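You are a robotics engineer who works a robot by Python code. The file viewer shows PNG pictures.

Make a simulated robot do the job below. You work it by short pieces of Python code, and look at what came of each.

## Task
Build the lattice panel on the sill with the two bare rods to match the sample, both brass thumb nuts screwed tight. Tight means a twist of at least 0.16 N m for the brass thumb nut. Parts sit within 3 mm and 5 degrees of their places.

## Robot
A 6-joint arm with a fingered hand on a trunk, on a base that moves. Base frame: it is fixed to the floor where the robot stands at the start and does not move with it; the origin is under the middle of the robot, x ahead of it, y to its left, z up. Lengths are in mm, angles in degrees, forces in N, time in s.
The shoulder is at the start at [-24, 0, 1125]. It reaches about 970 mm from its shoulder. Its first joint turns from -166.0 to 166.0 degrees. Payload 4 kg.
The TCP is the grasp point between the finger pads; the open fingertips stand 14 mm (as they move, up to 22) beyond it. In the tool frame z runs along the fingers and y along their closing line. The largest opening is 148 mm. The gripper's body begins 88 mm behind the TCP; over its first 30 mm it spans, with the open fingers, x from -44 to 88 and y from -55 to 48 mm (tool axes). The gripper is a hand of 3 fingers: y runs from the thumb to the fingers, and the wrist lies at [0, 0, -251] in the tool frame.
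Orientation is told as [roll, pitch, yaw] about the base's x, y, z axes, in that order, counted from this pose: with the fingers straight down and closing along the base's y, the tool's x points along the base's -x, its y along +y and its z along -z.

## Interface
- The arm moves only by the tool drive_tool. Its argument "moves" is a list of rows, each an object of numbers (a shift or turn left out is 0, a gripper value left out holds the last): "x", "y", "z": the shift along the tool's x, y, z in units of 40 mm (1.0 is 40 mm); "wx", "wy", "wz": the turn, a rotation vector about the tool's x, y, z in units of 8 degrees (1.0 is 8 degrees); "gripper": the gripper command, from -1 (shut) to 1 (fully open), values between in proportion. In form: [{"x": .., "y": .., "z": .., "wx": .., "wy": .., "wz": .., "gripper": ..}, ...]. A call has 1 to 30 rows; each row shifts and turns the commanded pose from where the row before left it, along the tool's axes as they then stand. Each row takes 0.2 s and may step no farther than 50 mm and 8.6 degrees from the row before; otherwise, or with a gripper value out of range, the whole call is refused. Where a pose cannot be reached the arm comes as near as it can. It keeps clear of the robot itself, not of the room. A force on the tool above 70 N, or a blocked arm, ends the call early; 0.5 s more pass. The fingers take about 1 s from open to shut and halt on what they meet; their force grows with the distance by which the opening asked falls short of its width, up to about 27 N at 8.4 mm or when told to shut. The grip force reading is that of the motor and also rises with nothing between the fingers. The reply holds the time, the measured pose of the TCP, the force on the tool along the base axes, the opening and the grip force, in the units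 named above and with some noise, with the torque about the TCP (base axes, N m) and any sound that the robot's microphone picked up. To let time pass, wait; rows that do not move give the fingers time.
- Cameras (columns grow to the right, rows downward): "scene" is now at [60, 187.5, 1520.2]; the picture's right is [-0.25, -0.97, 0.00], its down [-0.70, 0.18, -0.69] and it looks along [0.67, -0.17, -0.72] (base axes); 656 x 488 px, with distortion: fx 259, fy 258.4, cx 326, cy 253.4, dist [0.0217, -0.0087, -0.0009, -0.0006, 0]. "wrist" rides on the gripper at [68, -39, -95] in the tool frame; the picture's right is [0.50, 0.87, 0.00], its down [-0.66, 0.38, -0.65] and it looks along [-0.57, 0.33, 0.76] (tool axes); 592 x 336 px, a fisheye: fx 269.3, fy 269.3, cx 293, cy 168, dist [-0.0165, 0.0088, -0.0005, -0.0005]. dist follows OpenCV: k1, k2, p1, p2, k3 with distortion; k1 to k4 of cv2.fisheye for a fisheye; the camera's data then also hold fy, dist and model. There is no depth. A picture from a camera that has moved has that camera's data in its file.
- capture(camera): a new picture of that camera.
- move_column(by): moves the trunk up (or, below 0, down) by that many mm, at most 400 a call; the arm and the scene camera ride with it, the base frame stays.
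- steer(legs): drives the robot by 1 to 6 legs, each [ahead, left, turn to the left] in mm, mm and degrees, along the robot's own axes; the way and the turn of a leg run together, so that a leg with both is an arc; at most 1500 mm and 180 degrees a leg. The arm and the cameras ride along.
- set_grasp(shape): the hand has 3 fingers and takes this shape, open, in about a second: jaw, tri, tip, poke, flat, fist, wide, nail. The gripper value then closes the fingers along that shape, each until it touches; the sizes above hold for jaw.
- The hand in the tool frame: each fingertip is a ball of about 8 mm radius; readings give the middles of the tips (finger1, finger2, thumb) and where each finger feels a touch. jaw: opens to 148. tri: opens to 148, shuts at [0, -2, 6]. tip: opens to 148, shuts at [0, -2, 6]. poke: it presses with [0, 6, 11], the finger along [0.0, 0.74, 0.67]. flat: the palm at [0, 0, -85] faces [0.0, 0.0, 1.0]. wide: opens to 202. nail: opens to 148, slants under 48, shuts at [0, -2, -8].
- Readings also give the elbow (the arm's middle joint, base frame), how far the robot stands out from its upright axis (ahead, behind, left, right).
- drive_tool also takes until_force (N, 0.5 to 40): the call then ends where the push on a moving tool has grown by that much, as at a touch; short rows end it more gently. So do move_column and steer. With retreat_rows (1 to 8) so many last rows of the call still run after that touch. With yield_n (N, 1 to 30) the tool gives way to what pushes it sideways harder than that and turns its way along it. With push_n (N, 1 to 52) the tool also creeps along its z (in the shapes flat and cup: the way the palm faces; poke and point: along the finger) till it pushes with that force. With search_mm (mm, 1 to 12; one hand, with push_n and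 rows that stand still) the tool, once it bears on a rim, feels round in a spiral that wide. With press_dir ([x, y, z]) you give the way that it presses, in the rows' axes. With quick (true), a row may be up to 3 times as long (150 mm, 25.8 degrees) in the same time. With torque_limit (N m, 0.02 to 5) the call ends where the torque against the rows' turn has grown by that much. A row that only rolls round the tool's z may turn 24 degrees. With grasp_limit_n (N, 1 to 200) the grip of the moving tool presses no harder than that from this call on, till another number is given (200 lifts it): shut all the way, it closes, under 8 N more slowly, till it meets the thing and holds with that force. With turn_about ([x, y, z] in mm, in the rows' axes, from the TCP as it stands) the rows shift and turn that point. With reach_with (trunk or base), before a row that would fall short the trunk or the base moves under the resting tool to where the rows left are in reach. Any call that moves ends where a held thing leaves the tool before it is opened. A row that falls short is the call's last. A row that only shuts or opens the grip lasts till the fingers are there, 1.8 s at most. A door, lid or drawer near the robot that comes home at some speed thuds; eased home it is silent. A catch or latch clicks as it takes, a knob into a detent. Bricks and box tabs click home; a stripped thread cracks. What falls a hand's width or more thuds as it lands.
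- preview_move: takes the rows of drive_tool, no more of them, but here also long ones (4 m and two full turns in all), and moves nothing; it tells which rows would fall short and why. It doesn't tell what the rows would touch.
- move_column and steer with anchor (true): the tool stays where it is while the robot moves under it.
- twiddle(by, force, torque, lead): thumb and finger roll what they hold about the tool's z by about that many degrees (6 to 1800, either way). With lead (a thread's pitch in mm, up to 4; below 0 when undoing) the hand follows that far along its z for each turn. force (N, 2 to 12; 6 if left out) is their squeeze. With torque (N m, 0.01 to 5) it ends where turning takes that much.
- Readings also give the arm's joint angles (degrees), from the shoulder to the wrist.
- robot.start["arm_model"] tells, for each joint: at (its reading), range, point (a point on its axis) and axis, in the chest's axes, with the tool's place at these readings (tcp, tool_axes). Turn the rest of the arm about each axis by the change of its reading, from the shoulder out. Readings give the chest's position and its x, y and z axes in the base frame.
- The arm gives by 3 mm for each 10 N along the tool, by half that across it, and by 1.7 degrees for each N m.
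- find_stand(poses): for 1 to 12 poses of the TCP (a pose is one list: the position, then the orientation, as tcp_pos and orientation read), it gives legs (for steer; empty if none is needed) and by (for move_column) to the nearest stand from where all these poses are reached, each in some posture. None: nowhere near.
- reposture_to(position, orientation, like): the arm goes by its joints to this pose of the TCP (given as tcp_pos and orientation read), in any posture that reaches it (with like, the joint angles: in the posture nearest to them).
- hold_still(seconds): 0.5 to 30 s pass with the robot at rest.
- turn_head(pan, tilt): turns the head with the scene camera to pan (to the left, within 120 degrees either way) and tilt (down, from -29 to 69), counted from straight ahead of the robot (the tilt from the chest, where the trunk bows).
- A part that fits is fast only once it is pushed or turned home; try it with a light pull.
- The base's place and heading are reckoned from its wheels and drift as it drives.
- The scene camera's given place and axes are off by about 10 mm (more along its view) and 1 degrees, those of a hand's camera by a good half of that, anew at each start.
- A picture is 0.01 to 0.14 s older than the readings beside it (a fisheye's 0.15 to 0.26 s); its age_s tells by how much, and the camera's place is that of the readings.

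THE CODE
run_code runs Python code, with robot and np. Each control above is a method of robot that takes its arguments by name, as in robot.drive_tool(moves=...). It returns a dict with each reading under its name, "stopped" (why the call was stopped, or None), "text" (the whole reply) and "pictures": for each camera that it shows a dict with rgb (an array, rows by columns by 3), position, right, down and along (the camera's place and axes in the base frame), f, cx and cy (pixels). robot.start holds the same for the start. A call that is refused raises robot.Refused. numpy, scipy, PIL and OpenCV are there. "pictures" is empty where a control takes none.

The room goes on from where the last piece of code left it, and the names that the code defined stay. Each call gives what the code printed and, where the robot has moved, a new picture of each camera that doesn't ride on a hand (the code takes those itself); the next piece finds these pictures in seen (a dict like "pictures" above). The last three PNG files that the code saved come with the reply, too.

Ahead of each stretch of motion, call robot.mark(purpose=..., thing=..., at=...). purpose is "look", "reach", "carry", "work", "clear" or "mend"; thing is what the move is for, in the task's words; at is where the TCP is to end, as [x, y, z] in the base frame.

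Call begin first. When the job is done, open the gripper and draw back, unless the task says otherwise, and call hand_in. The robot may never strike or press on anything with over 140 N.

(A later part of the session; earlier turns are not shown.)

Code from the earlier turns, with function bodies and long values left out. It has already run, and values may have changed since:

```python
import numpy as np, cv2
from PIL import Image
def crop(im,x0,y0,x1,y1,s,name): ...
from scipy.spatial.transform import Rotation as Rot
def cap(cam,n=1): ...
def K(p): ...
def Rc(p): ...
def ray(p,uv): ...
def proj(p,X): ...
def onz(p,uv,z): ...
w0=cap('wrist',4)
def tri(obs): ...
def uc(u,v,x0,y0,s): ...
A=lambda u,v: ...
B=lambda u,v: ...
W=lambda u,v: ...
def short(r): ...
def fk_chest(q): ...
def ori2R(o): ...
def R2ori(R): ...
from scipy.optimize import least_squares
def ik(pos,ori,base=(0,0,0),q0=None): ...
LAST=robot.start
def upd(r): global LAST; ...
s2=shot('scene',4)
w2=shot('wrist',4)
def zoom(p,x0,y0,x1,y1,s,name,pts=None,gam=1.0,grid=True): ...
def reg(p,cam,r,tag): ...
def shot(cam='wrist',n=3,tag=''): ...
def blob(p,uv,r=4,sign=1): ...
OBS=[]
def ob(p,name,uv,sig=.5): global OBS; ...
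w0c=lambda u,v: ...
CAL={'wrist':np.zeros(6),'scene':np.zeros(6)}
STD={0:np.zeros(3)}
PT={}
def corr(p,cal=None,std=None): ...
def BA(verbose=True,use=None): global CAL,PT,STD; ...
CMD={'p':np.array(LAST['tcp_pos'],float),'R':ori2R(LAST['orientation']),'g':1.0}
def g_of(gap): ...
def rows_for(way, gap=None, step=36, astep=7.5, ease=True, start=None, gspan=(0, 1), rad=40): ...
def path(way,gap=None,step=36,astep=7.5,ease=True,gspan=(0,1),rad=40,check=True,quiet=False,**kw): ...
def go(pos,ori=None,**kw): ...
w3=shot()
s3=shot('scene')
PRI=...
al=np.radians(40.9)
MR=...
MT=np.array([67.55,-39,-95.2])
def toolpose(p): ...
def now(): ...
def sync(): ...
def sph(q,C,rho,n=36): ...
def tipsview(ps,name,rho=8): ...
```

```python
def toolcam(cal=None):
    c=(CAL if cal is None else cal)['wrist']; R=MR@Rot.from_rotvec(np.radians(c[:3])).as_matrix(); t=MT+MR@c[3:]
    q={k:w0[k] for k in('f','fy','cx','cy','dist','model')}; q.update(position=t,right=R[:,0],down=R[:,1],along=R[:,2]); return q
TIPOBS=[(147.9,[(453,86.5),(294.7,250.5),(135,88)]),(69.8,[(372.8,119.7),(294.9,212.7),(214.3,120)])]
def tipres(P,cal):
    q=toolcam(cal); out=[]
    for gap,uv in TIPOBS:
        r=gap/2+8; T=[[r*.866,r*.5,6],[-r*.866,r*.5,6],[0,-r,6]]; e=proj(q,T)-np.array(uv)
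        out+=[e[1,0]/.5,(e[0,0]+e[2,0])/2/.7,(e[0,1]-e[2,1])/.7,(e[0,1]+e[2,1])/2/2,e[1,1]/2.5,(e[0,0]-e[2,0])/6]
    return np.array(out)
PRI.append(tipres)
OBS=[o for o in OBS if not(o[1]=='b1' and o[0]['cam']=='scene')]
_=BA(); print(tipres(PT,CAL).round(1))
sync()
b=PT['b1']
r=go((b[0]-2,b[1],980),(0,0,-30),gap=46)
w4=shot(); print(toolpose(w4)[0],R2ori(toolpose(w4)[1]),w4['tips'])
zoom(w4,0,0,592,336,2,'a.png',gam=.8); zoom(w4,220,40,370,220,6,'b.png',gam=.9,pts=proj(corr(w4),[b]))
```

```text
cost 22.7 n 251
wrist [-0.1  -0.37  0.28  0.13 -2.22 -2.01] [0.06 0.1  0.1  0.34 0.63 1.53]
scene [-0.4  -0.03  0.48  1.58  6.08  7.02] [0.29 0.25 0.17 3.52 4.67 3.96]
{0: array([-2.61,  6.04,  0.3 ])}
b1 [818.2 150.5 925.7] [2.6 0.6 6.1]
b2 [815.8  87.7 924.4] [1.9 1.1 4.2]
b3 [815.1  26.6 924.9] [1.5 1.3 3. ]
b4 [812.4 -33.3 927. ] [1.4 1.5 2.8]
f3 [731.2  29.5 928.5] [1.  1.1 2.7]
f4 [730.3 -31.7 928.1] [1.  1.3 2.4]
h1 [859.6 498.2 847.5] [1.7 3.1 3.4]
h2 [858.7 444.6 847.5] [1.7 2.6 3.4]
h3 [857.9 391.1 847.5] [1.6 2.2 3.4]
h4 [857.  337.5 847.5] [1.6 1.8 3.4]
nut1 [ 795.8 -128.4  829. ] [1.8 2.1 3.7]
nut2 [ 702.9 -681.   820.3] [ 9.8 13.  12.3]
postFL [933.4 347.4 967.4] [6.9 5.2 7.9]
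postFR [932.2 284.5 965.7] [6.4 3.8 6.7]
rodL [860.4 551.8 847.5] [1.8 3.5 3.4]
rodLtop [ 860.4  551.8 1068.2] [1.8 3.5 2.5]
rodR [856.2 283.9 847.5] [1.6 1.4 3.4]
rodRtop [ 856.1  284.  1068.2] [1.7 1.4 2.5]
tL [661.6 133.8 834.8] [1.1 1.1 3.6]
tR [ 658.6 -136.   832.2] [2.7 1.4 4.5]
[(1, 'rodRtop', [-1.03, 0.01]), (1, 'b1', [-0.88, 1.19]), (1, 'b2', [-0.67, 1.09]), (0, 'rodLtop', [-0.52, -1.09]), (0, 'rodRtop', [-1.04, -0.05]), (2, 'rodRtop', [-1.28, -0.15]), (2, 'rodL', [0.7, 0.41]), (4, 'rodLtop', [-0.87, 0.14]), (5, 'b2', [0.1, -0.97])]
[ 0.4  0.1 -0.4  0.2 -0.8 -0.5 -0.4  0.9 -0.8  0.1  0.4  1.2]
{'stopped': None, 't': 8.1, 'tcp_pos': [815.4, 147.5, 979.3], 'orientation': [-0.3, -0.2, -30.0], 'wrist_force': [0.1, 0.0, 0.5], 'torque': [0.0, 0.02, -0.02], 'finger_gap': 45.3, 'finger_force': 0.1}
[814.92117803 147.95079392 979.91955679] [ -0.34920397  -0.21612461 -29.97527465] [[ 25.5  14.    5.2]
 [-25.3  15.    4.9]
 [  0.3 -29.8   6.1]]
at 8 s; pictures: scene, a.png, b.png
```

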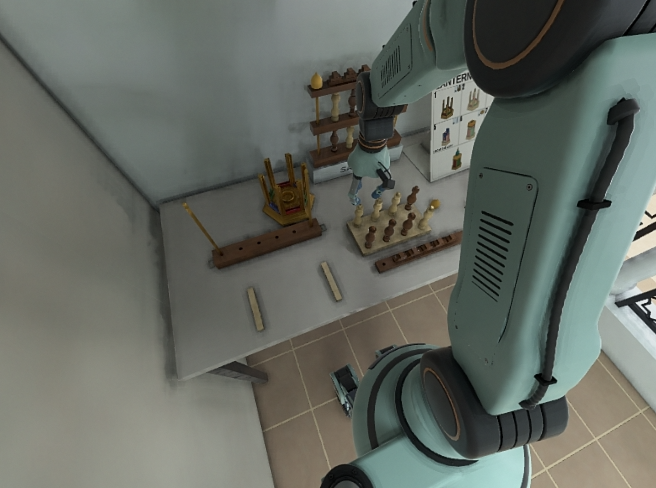

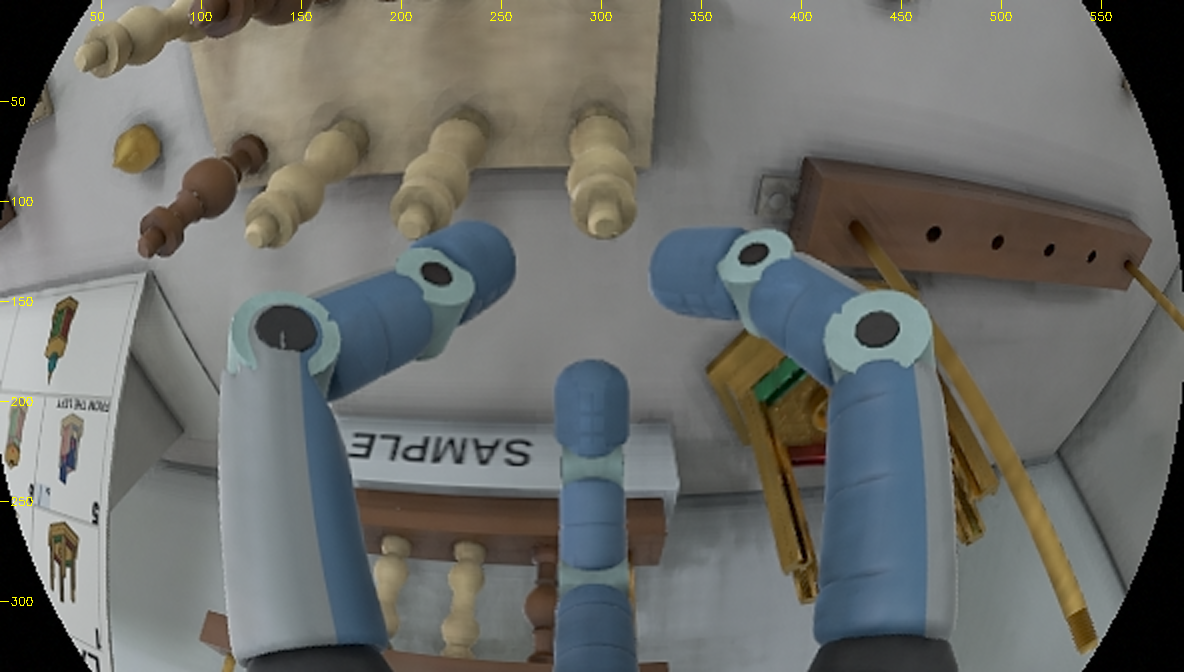

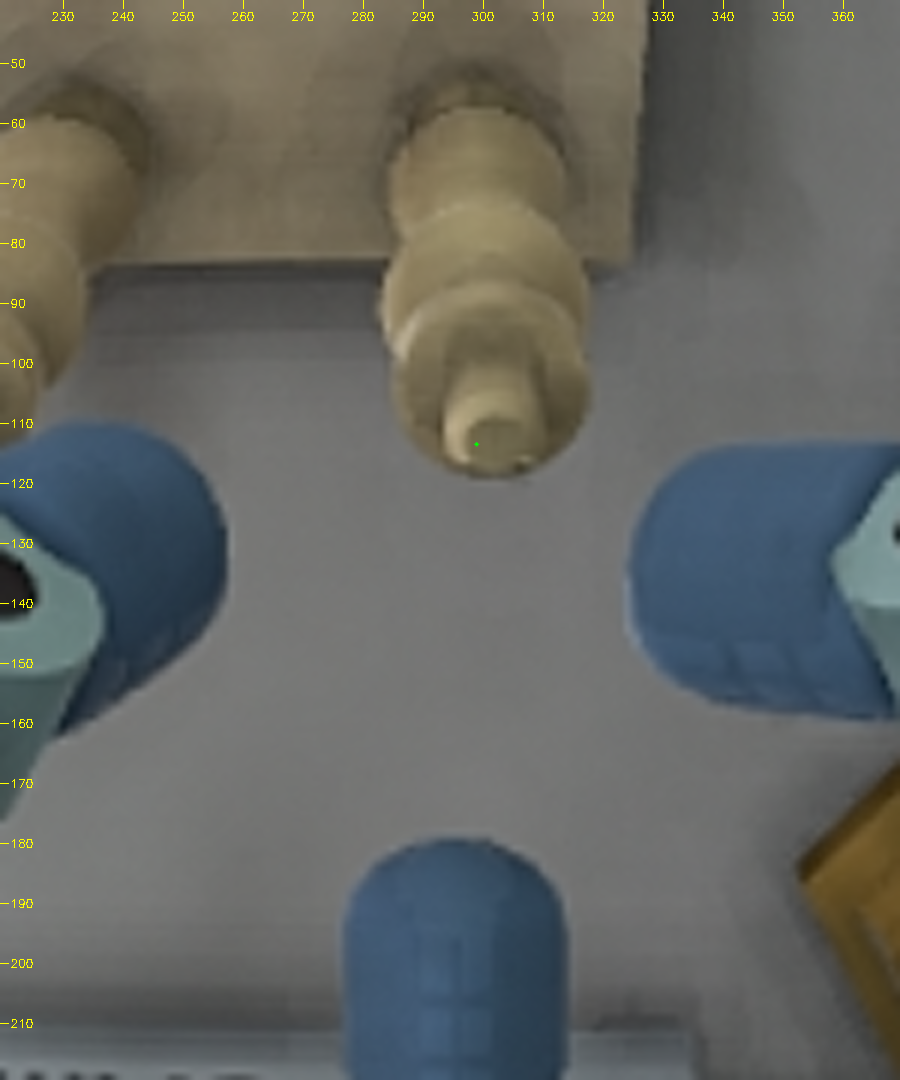

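```python
print(LAST['text'])
print(robot.capture(camera='scene')['pictures']['scene']['position'])
zoom(w4,25,0,250,135,6,'a.png',gam=.8,pts=proj(corr(w4),[PT[n] for n in('b2','b3','b4','f4','nut1')]))
zoom(w4,370,70,592,160,6,'b.png',gam=.7,pts=proj(corr(w4),[PT[n] for n in('h1','h2','h3','h4','rodL','rodR')]))
zoom(w4,470,230,570,336,8,'c.png',gam=.8,pts=proj(corr(w4),[PT['rodRtop']]))
```

```text
t: 8.1
tcp_pos: [815.4, 147.5, 979.3]
orientation: [-0.3, -0.2, -30.0]
wrist_force: [0.1, 0.0, 0.5]
torque: [0.0, 0.02, -0.02]
finger_gap: 45.3
finger_force: 0.1
shape: jaw
fingertips: [[25.5, 14.0, 5.2], [-25.3, 15.0, 4.9], [0.3, -29.8, 6.1]]
joint angles: [10.3, 18.7, 0.0, 108.0, 1.4, 45.7, -71.1]
elbow: [546.9, 202.4, 1445.4]
joints allow a turn about the tool's z of: [240.0, -100.0]
trunk travel left (down, up): [-275.0, 42.0]
robot x, y, heading: [378.1, 227.8, 0.1]
stands out: [510.0, 278.0, 351.0, 260.0]
chest position: [318.7, 230.7, 1128.8]
chest axes: [[0.9912, 0.0034, -0.1321], [-0.0034, 1.0, 0.0], [0.1321, 0.0005, 0.9912]]
head pan, tilt: [-22.1, 60.1]
[ 413.   412.9 1500.4]
at 8 s; pictures: a.png, b.png, c.png
```

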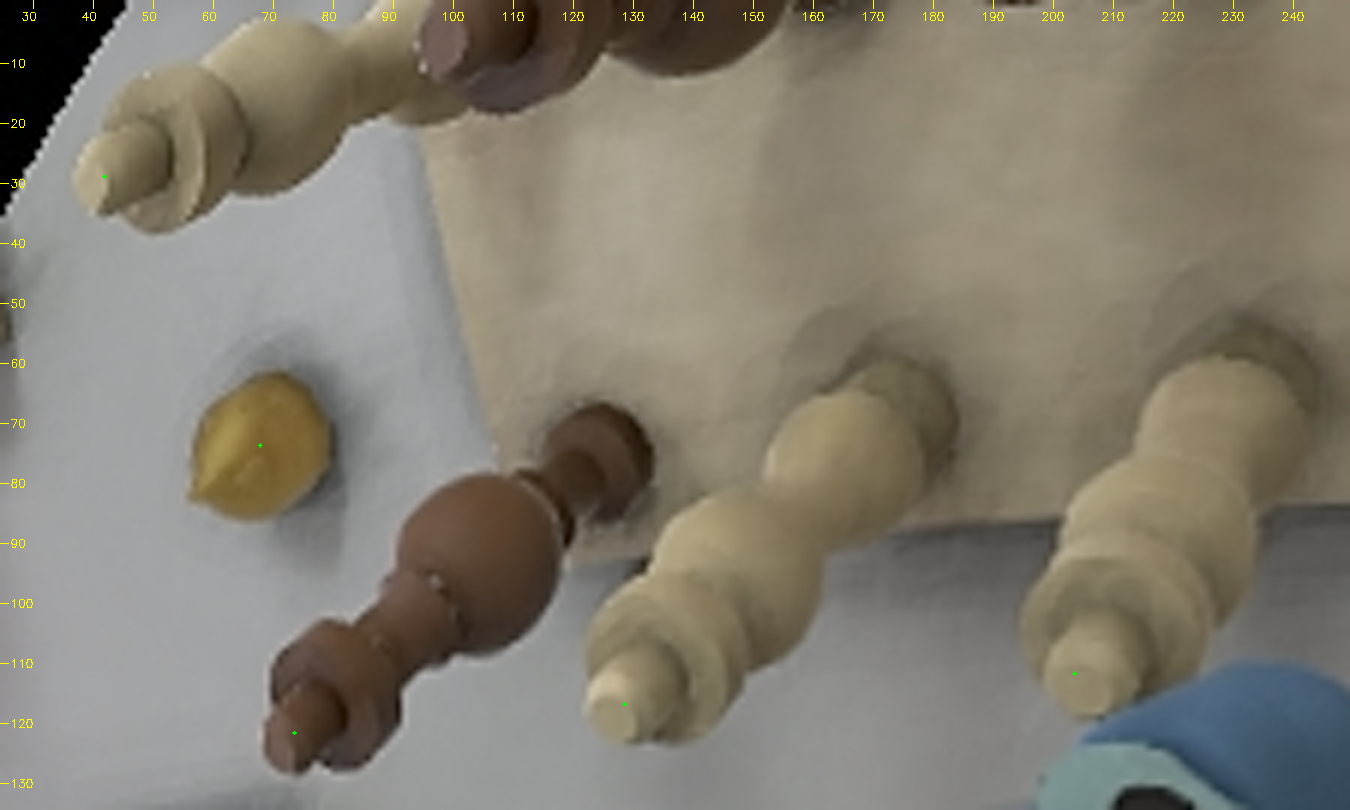

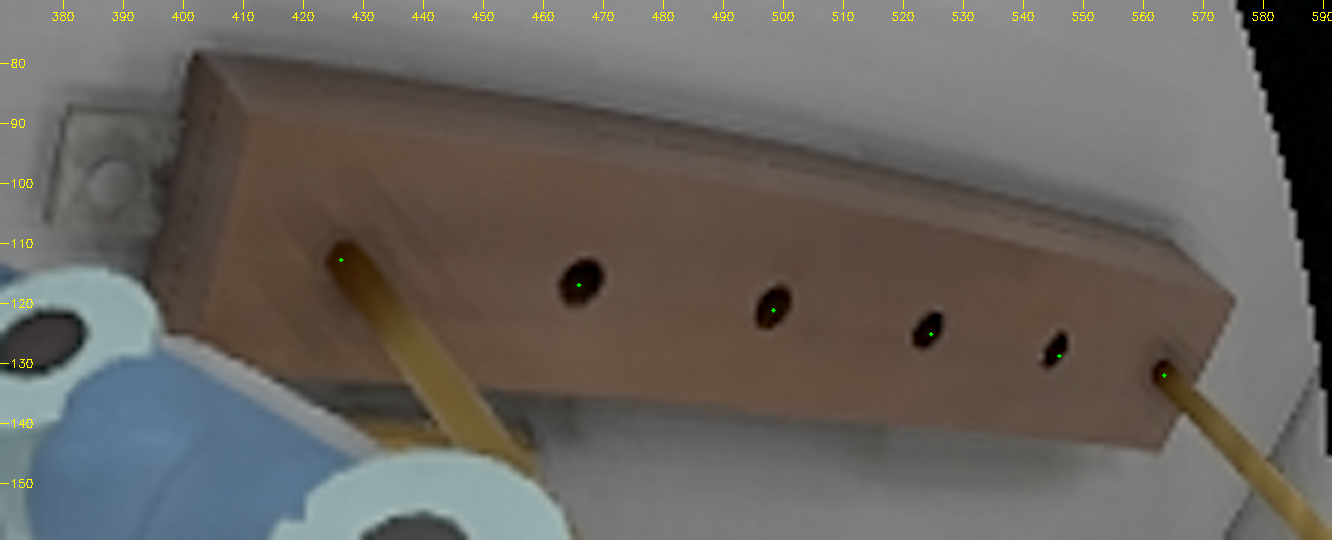

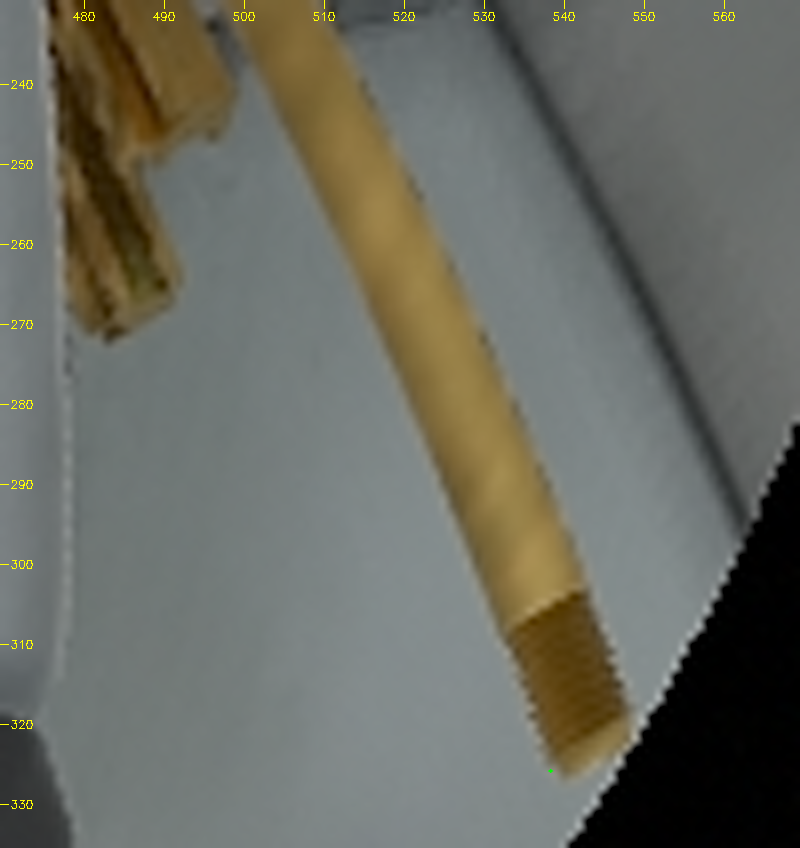

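```python
for n,uv in zip(['h1','h2','h3','h4'],[(545.5,128),(524,124.5),(498.4,120.5),(466.3,116.3)]): ob(w4,n,blob(w4,uv,6),.2)
ob(w4,'rodL',(563.3,131.6),.5); ob(w4,'rodR',(426.8,112.3),.5); ob(w4,'rodRtop',(544.3,323.8),.7)
ob(w4,'b1',(302,112.6),.4); ob(w4,'b2',(204.7,114.3),.4); ob(w4,'b3',(127.2,119.2),.4); ob(w4,'b4',(72,124.5),.6); ob(w4,'f4',(39.6,30.3),.6); ob(w4,'f3',(97.5,8.3),.6)
ob(w4,'nut1',(68,73.5),1)
ob(w3,'b1',(282.7,81.5),.6); ob(w3,'b2',(220.6,82),.7)
TIPOBS.append((44.5,[(344.7,133.8),(295.5,197.5),(236.5,131)]))
_=BA(); print(tipres(PT,CAL).round(1))

from scipy.ndimage import map_coordinates, gaussian_filter
def prof_light(L=80,pl=10,rp=4,rc=9.5,hc=7,rb=11,hb=21,ab=13,rw=6.8):
    h=np.arange(-pl,L+pl+1e-6,.25); d=np.minimum(h,L-h)
    r=np.where(d<0,np.minimum(rp,rp-1.5+(d+pl)*.6),np.where(d<=hc,rc,np.maximum(rw,rb*np.sqrt(np.clip(1-((d-hb)/ab)**2,0,1)))))
    circ=[(0,rc),(hc,rc),(L-hc,rc),(L,rc),(L+pl,rp-1.5)]
    return h,r,circ
def prof_dark(L=80,pl=10,rp=4,rc=9.5,hc=7,rb=13,ab=16,rw=5.8):
    h=np.arange(-pl,L+pl+1e-6,.25); d=np.minimum(h,L-h)
    r=np.where(d<0,np.minimum(rp,rp-1.5+(d+pl)*.6),np.where(d<=hc,rc,np.maximum(rw,rb*np.sqrt(np.clip(1-((h-L/2)/ab)**2,0,1)))))
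    circ=[(0,rc),(hc,rc),(L-hc,rc),(L,rc),(L+pl,rp-1.5)]
    return h,r,circ
def rev_edges(q,O,ax,prof,vis=True):
    # O: point at h=0, ax: unit axis. returns 3D points, 3D surface normals-ish (for image normal), keep mask
    h,r,circ=prof; ax=np.array(ax,float)/np.linalg.norm(ax); c=q['position']-O; Hc=c@ax; e1=c-Hc*ax; rho=np.linalg.norm(e1); e1/=rho; e2=np.cross(ax,e1)
    dr=np.gradient(r,h); i=np.arange(2,len(h)-2,3); cs=(r[i]-dr[i]*(h[i]-Hc))/rho; ok=(np.abs(cs)<1)&(np.abs(dr[i])<3)&(np.abs(np.gradient(dr,h)[i])<1)
    ph=np.arccos(np.clip(cs,-1,1))
    H=[h[i],h[i]];Rr=[r[i],r[i]];PH=[ph,-ph];OK=[ok,ok];KD=[np.zeros(len(i)),np.zeros(len(i))];DR=[dr[i],dr[i]]
    for hh,rr in circ:
        n=max(12,int(rr*4)); a=np.linspace(0,2*np.pi,n,endpoint=False); H.append(np.full(n,hh));Rr.append(np.full(n,rr));PH.append(a);OK.append(np.ones(n,bool));KD.append(np.ones(n));DR.append(np.zeros(n))
    H,Rr,PH,OK,KD,DR=map(np.concatenate,(H,Rr,PH,OK,KD,DR))
    Pl=np.c_[Rr*np.cos(PH),Rr*np.sin(PH),H]
    if vis:
        d=np.array([rho,0,Hc])-Pl; d/=np.linalg.norm(d,axis=1)[:,None]; s=np.arange(1,80,.7)
        Q=Pl[:,None]+d[:,None]*s[None,:,None]; ins=np.hypot(Q[...,0],Q[...,1])<np.interp(Q[...,2],h,r,left=0,right=0)-.25
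        OK&=~ins.any(1)
    M=np.c_[e1,e2,ax]
    N=np.c_[np.cos(PH),np.sin(PH),-DR]; T=np.c_[-np.sin(PH),np.cos(PH),0*PH]
    P3=O+Pl@M.T; v=P3-q['position']
    N3=np.where(KD[:,None]>0,np.cross(T@M.T,v),N@M.T); N3/=np.linalg.norm(N3,axis=1)[:,None]
    return P3,N3,OK
def rev_pts(q,O,ax,prof):
    P,N,ok=rev_edges(q,np.array(O,float),ax,prof); return proj(q,P[ok])
q=corr(w4); PL=prof_light(); PD=prof_dark()
pts=np.vstack([rev_pts(q,PT[n]-[0,0,90],[0,0,1],PL) for n in('b1','b2','b3')]+[rev_pts(q,PT['b4']-[0,0,90],[0,0,1],PD)])
zoom(w4,60,45,200,135,9,'a.png',pts=pts,gam=.8);zoom(w4,190,45,330,135,9,'b.png',pts=pts,gam=.8)
```

```text
cost 76.0 n 285
wrist [-0.11 -0.18  0.39 -0.42 -2.22 -2.85] [0.05 0.09 0.1  0.31 0.52 1.39]
scene [-0.29 -0.14  0.54  1.09  9.33  3.19] [0.27 0.24 0.17 3.38 3.81 3.45]
{0: array([-4.25,  4.57,  0.31])}
b1 [819.1 152.5 922.7] [2.8 0.4 5.1]
b2 [816.1  89.  926.9] [1.6 1.1 2.9]
b3 [813.6  28.7 930. ] [1.1 1.1 1.8]
b4 [811.2 -30.7 931.6] [1.  1.3 1.7]
f3 [731.6  30.3 930.8] [0.9 1.3 2.1]
f4 [729.9 -30.  931.7] [0.9 1.3 1.6]
h1 [860.  501.9 846.1] [1.2 1.3 1.5]
h2 [859.1 448.  846.1] [1.1 1.1 1.5]
h3 [858.2 394.  846.1] [1.  0.9 1.5]
h4 [857.2 340.1 846.1] [1.  0.7 1.5]
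nut1 [ 795.4 -128.2  827.8] [1.3 2.  2.6]
nut2 [ 700.9 -681.4  818.6] [ 9.7 12.5 12.1]
postFL [934.2 349.8 966.5] [6.7 4.9 7.6]
postFR [932.8 285.8 965.5] [6.3 3.8 6.5]
rodL [860.9 555.8 846.1] [1.2 1.5 1.5]
rodLtop [ 860.8  555.8 1068.9] [1.3 1.5 1.5]
rodR [856.3 286.3 846.1] [1.  0.6 1.5]
rodRtop [ 855.8  286.5 1068.9] [1.1 0.7 1.4]
tL [660.7 135.2 833.1] [1.1 0.9 2.2]
tR [ 657.7 -136.1  830.2] [2.7 1.1 3.6]
[(1, 'b1', [-0.8, 1.29]), (1, 'b2', [-0.88, 2.24]), (1, 'b3', [-0.05, 1.51]), (1, 'b4', [-0.03, 1.59]), (1, 'f4', [-0.2, 0.93]), (1, 'f3', [-0.91, 1.34]), (0, 'rodLtop', [-0.79, -1.37]), (0, 'rodRtop', [-1.27, -0.21]), (0, 'rodL', [0.65, 0.47]), (0, 'postFR', [0.42, -0.8]), (2, 'rodRtop', [-1.51, -0.38]), (2, 'rodL', [0.75, 0.37]), (5, 'b4', [-0.67, 0.48]), (5, 'f4', [-0.99, 0.3]), (5, 'b1', [1.74, -1.52]), (5, 'b2', [0.85, -0.59]), (7, 'rodRtop', [-3.68, 0.13]), (7, 'f3', [0.17, -0.89])]
[ 0.5  0.  -0.7  0.4 -1.  -0.8 -0.1  1.2 -1.1  0.2  0.3  1.  -1.4  5.6
 -5.1 -0.5  0.7  1. ]
at 8 s; pictures: a.png, b.png
```

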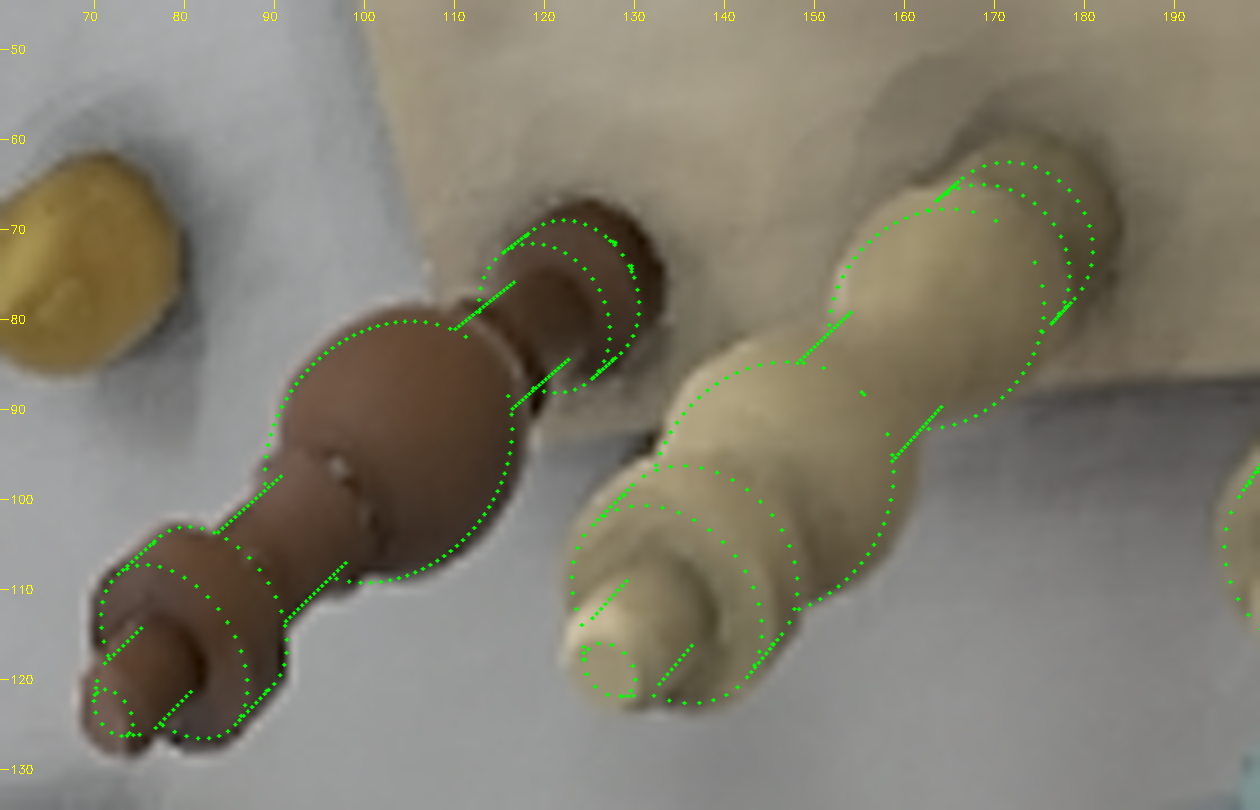

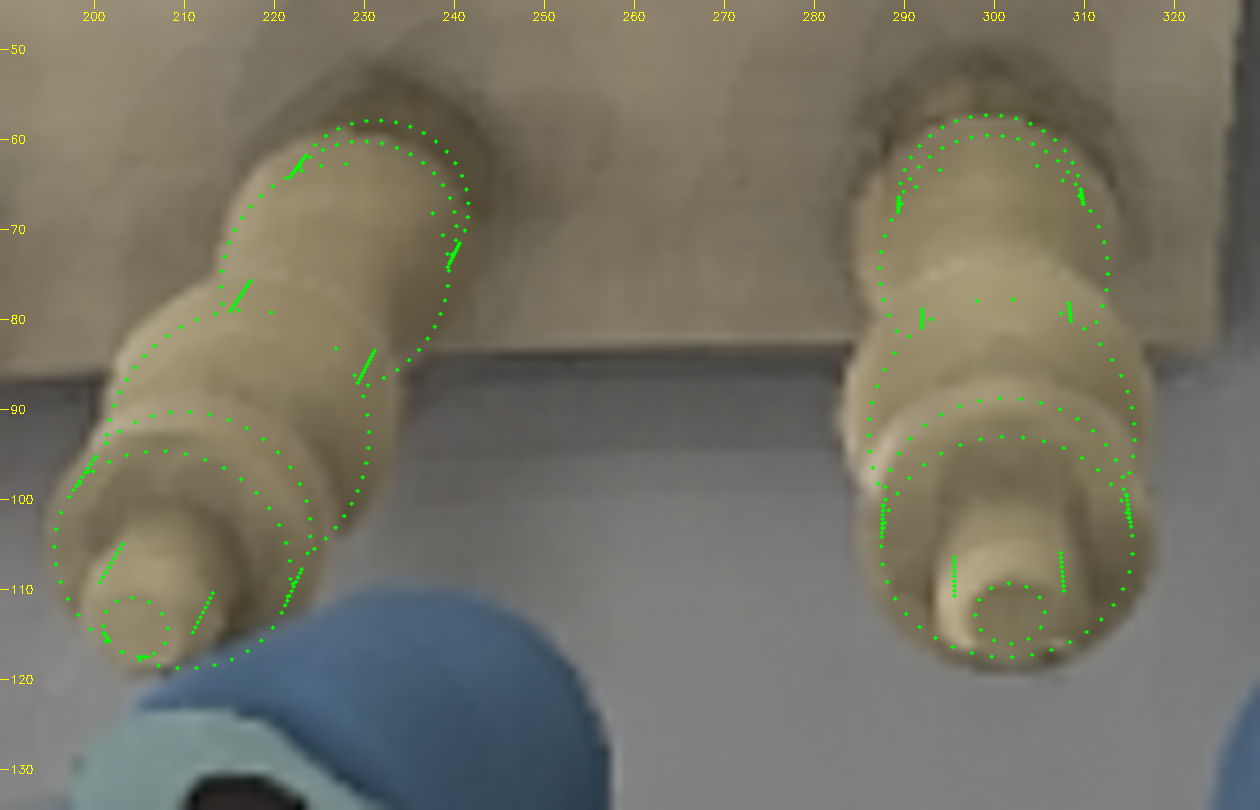

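```python
TIPOBS.pop()
PIC={}  # per picture correction: rot(3, deg, base axes, about camera), trans(3)
_corr=corr
def corr(p,cal=None,std=None,pic=None):
    q=_corr(p,cal,std); pic=PIC if pic is None else pic
    if p.get('id') in pic:
        d=pic[p['id']]; R=Rot.from_rotvec(np.radians(d[:3])).as_matrix()
        q.update(position=q['position']+d[3:],right=R@q['right'],down=R@q['down'],along=R@q['along'])
    return q
from scipy.sparse import lil_matrix
def BA(verbose=True,use=None,ps=(.1,.7),intr=False):
    global CAL,STD,PT,PIC
    O=[o for o in OBS if use is None or use(o)]
    names=sorted({o[1] for o in O}); 
    for n in names:
        if n not in PT:
            oo=[(corr(o[0]),o[2]) for o in O if o[1]==n]
            PT[n]=tri(oo)[0] if len(oo)>1 else onz(oo[0][0],oo[0][1],860)[0]
    sk=sorted(STD); pics={o[0]['id']:o[0] for o in O}; by={k:[o for o in O if o[0]['id']==k] for k in pics}; pk=sorted(pics)
    x0=np.r_[CAL['wrist'],CAL['scene'],np.concatenate([STD[k] for k in sk]),np.concatenate([PIC.get(k,np.zeros(6)) for k in pk]),np.concatenate([PT[n] for n in names])]
    b0=12+3*len(sk); b=b0+6*len(pk)
    UV={k:np.array([o[2] for o in by[k]]) for k in pk}; SG={k:np.array([o[3] for o in by[k]])*(2 if pics[k]['cam']=='scene' else 1) for k in pk}
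    def un(x):
        return {'wrist':x[:6],'scene':x[6:12]},{k:x[12+3*i:15+3*i] for i,k in enumerate(sk)},{k:x[b0+6*i:b0+6*i+6] for i,k in enumerate(pk)},{n:x[b+3*i:b+3*i+3] for i,n in enumerate(names)}
    cache={}
    def f(x,det=False):
        cal,std,pic,pt=un(x); res=[];D=[]
        for k,p in pics.items():
            X=np.array([pt[o[1]] for o in by[k]]); key=(k,cal[p['cam']].tobytes(),pic[k].tobytes(),std[p['stand']].tobytes() if p['stand'] in std else 0,X.tobytes())
            if key not in cache: cache[key]=proj(corr(p,cal,std,pic),X)-UV[k]
            e=cache[key]; res.append((e/SG[k][:,None]).ravel())
            if det: D+=[(p['id'],o[1],ee.round(2).tolist()) for o,ee in zip(by[k],e)]
        if det: return D
        res+= [cal['wrist']/np.array([.5,.5,.5,4,4,4]),cal['scene']/np.array([1,1,1,8,8,14])]+[std[k]/np.array([6,6,.5]) for k in sk]+[pic[k]/np.repeat(ps,3) for k in pk]
        res+=[np.atleast_1d(g({**PT,**pt},cal)) for g in PRI]
        res.append((x[b:]-x0[b:])/300)
        return np.concatenate(res)
    s=least_squares(f,x0,loss='soft_l1',f_scale=2,x_scale='jac',max_nfev=40)
    cal,std,pic,pt=un(s.x); CAL=cal; STD=std; PT.update(pt); PIC.update(pic)
    sd=np.sqrt(np.diag(np.linalg.pinv(s.jac.T@s.jac))); sc,ss,spc,sp=un(sd)
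    if verbose:
        print('cost',round(s.cost,1),'n',len(s.fun)); 
        for k in cal: print(k,cal[k].round(2),sc[k].round(2))
        print({k:v.round(2) for k,v in std.items()})
        for k in pk[-8:]: print('pic',k,pics[k]['cam'],pic[k].round(2))
        for n in names:
            if verbose is True or n in verbose: print(n,pt[n].round(1),sp[n].round(1))
        print([d for d in f(s.x,True) if np.hypot(*d[2])>.8])
    return f(s.x,True)
PRI.append(lambda P,c:np.array([(P[n][2]-P['b1'][2])/.2 for n in('b2','b3','b4','f3','f4')]))
_=BA(ps=(.3,2))
```

```text
cost 27.8 n 326
wrist [ 0.06  0.23  0.42 -1.41 -1.81 -1.59] [0.22 0.21 0.11 0.59 0.78 1.68]
scene [-0.88 -0.03  0.38 -2.25  1.79  1.52] [0.42 0.38 0.29 5.   5.64 5.06]
{0: array([-0.08,  2.01,  0.24])}
pic 0 scene [-0.01  0.06 -0.06 -0.07 -0.15  0.01]
pic 1 wrist [-0.05 -0.06  0.07  2.22  0.24  0.4 ]
pic 2 scene [ 0.1  -0.03  0.09  0.05  0.52  0.04]
pic 4 wrist [ 0.08 -0.04  0.09 -0.06 -0.3   0.25]
pic 5 wrist [ 0.    0.01 -0.1  -1.03  0.45  0.18]
pic 6 scene [-0.05  0.05 -0.03 -0.08 -0.19 -0.15]
pic 7 wrist [ 0.31  0.07 -0.11 -0.8  -0.57 -0.74]
b1 [814.4 152.6 929.1] [2.1 1.5 2.9]
b2 [813.6  91.  929. ] [2.1 1.4 2.9]
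b3 [812.7  30.6 929. ] [2.1 1.6 2.9]
b4 [811.3 -29.4 929.1] [2.1 2.  2.9]
f3 [731.7  31.2 929.1] [1.8 1.6 2.9]
f4 [730.3 -29.1 929.1] [1.9 2.  2.9]
h1 [858.4 503.7 847.2] [2.7 3.7 3.7]
h2 [857.5 449.5 847.2] [2.6 3.3 3.7]
h3 [856.6 395.3 847.2] [2.5 2.8 3.7]
h4 [855.7 341.1 847.2] [2.5 2.4 3.7]
nut1 [ 795.6 -125.7  825.3] [2.5 2.9 4. ]
nut2 [ 695.9 -668.7  825.3] [10.8 14.4 13.3]
postFL [933.3 351.5 966.9] [7.1 5.5 8. ]
postFR [932.6 287.6 964.6] [6.7 4.3 6.9]
rodL [859.3 557.9 847.3] [2.9 4.2 3.7]
rodLtop [ 859.3  557.9 1069.5] [2.9 4.2 2.3]
rodR [854.8 286.9 847.2] [2.4 2.  3.7]
rodRtop [ 854.7  286.9 1069.5] [2.4 2.  2.3]
tL [661.4 136.7 833.1] [2.  1.7 3.8]
tR [ 656.9 -134.4  831.9] [3.3 2.4 4.8]
[(1, 'postFR', [-0.84, -0.28]), (1, 'b2', [-0.14, 1.14]), (1, 'f3', [-0.8, 0.11]), (0, 'rodLtop', [-1.1, -0.46]), (0, 'nut1', [-1.41, 0.69]), (2, 'rodRtop', [-1.02, -0.17]), (2, 'nut1', [-0.29, 0.76]), (5, 'f3', [-0.14, 1.0]), (5, 'b1', [0.44, -2.5]), (5, 'b2', [0.66, -1.21]), (7, 'rodL', [-0.68, -0.53]), (7, 'nut1', [-0.32, 0.74])]
at 8 s; pictures: none, as the robot has not moved
```

```python
w5=cap('wrist',3); print(w5['position'],w4['position'],w5['right'],w4['right'],w5['age_s'])
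for uv in [(545.5,128),(524,124.5),(498.4,120.5),(466.3,116.3)]: print(blob(w5,uv,6),blob(w4,uv,6))
d=np.abs(w5['f32']-w4['f32']).mean(2); print(d.mean(),d.max())
Image.fromarray(np.clip(cv2.resize(d,None,fx=2,fy=2)*12,0,255).astype(np.uint8)).save('a.png')
zoom(w3,200,35,310,95,12,'b.png',gam=.9,pts=proj(corr(w3),[PT['b1'],PT['b2']]))
```

```text
[ 736.9  148.6 1075.1] [ 736.9  148.6 1075.1] [-4.0e-04  1.0e+00 -7.2e-03] [-4.0e-04  1.0e+00 -7.2e-03] 0.241
(np.float64(545.44), np.float64(127.83)) (np.float64(545.44), np.float64(127.84))
(np.float64(524.15), np.float64(124.63)) (np.float64(524.15), np.float64(124.63))
(np.float64(498.41), np.float64(120.75)) (np.float64(498.4), np.float64(120.76))
(np.float64(466.43), np.float64(116.51)) (np.float64(466.44), np.float64(116.51))
0.97552687 3.777776
at 8 s; pictures: a.png, b.png
```

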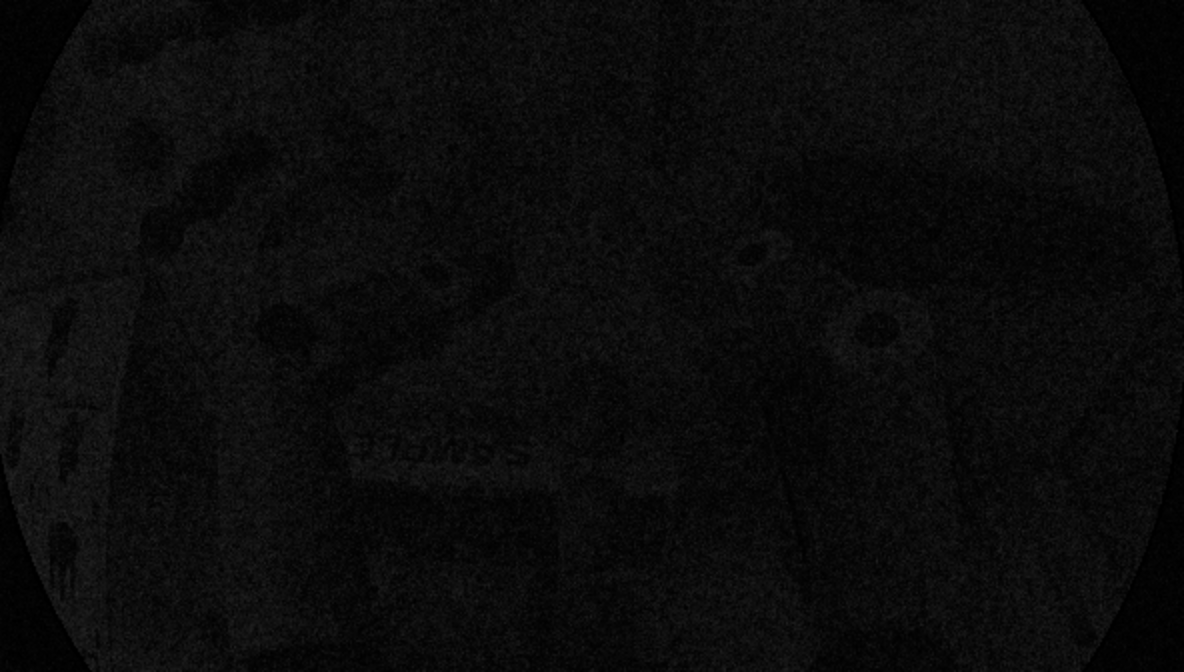

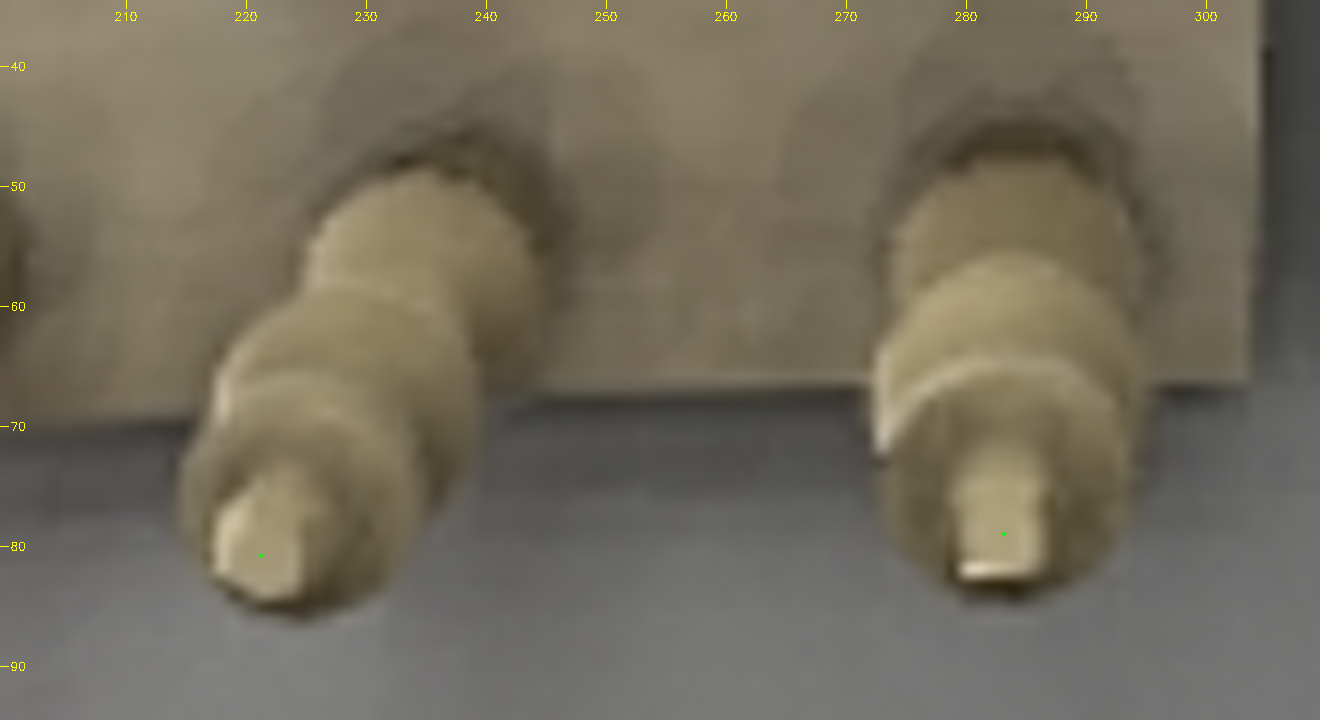

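```python
r=upd(robot.hold_still(seconds=.5)); print(short(r),r['fingertips'])
w5=shot(); print(w5['position'],w4['position'],w5['right'],w4['right'],w5['along'],w4['along'])
for uv in [(545.5,128),(524,124.5),(498.4,120.5),(466.3,116.3)]: print(blob(w5,uv,6),blob(w4,uv,6))
d=np.abs(w5['f32']-w4['f32']).mean(2); print(d.mean(),d.max())
Image.fromarray(np.clip(cv2.resize(d,None,fx=2,fy=2)*8,0,255).astype(np.uint8)).save('a.png')
```

```text
{'stopped': None, 't': 8.6, 'tcp_pos': [815.6, 147.4, 979.0], 'orientation': [-0.3, -0.2, -30.0], 'wrist_force': [0.1, 0.4, 0.4], 'torque': [-0.02, 0.01, 0.04], 'finger_gap': 46.7, 'finger_force': 0.1} [[27.0, 14.8, 6.2], [-27.3, 15.1, 6.2], [0.4, -31.3, 6.1]]
[ 737.   148.6 1074.8] [ 736.9  148.6 1075.1] [-3.0e-04  1.0e+00 -7.4e-03] [-4.0e-04  1.0e+00 -7.2e-03] [ 0.6553 -0.0054 -0.7554] [ 0.6549 -0.0051 -0.7557]
(np.float64(546.01), np.float64(128.02)) (np.float64(545.44), np.float64(127.84))
(np.float64(525.01), np.float64(124.63)) (np.float64(524.15), np.float64(124.63))
(np.float64(499.1), np.float64(120.71)) (np.float64(498.4), np.float64(120.76))
(np.float64(467.0), np.float64(116.56)) (np.float64(466.44), np.float64(116.51))
3.884537 131.77777
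at 9 s; pictures: scene, a.png
```

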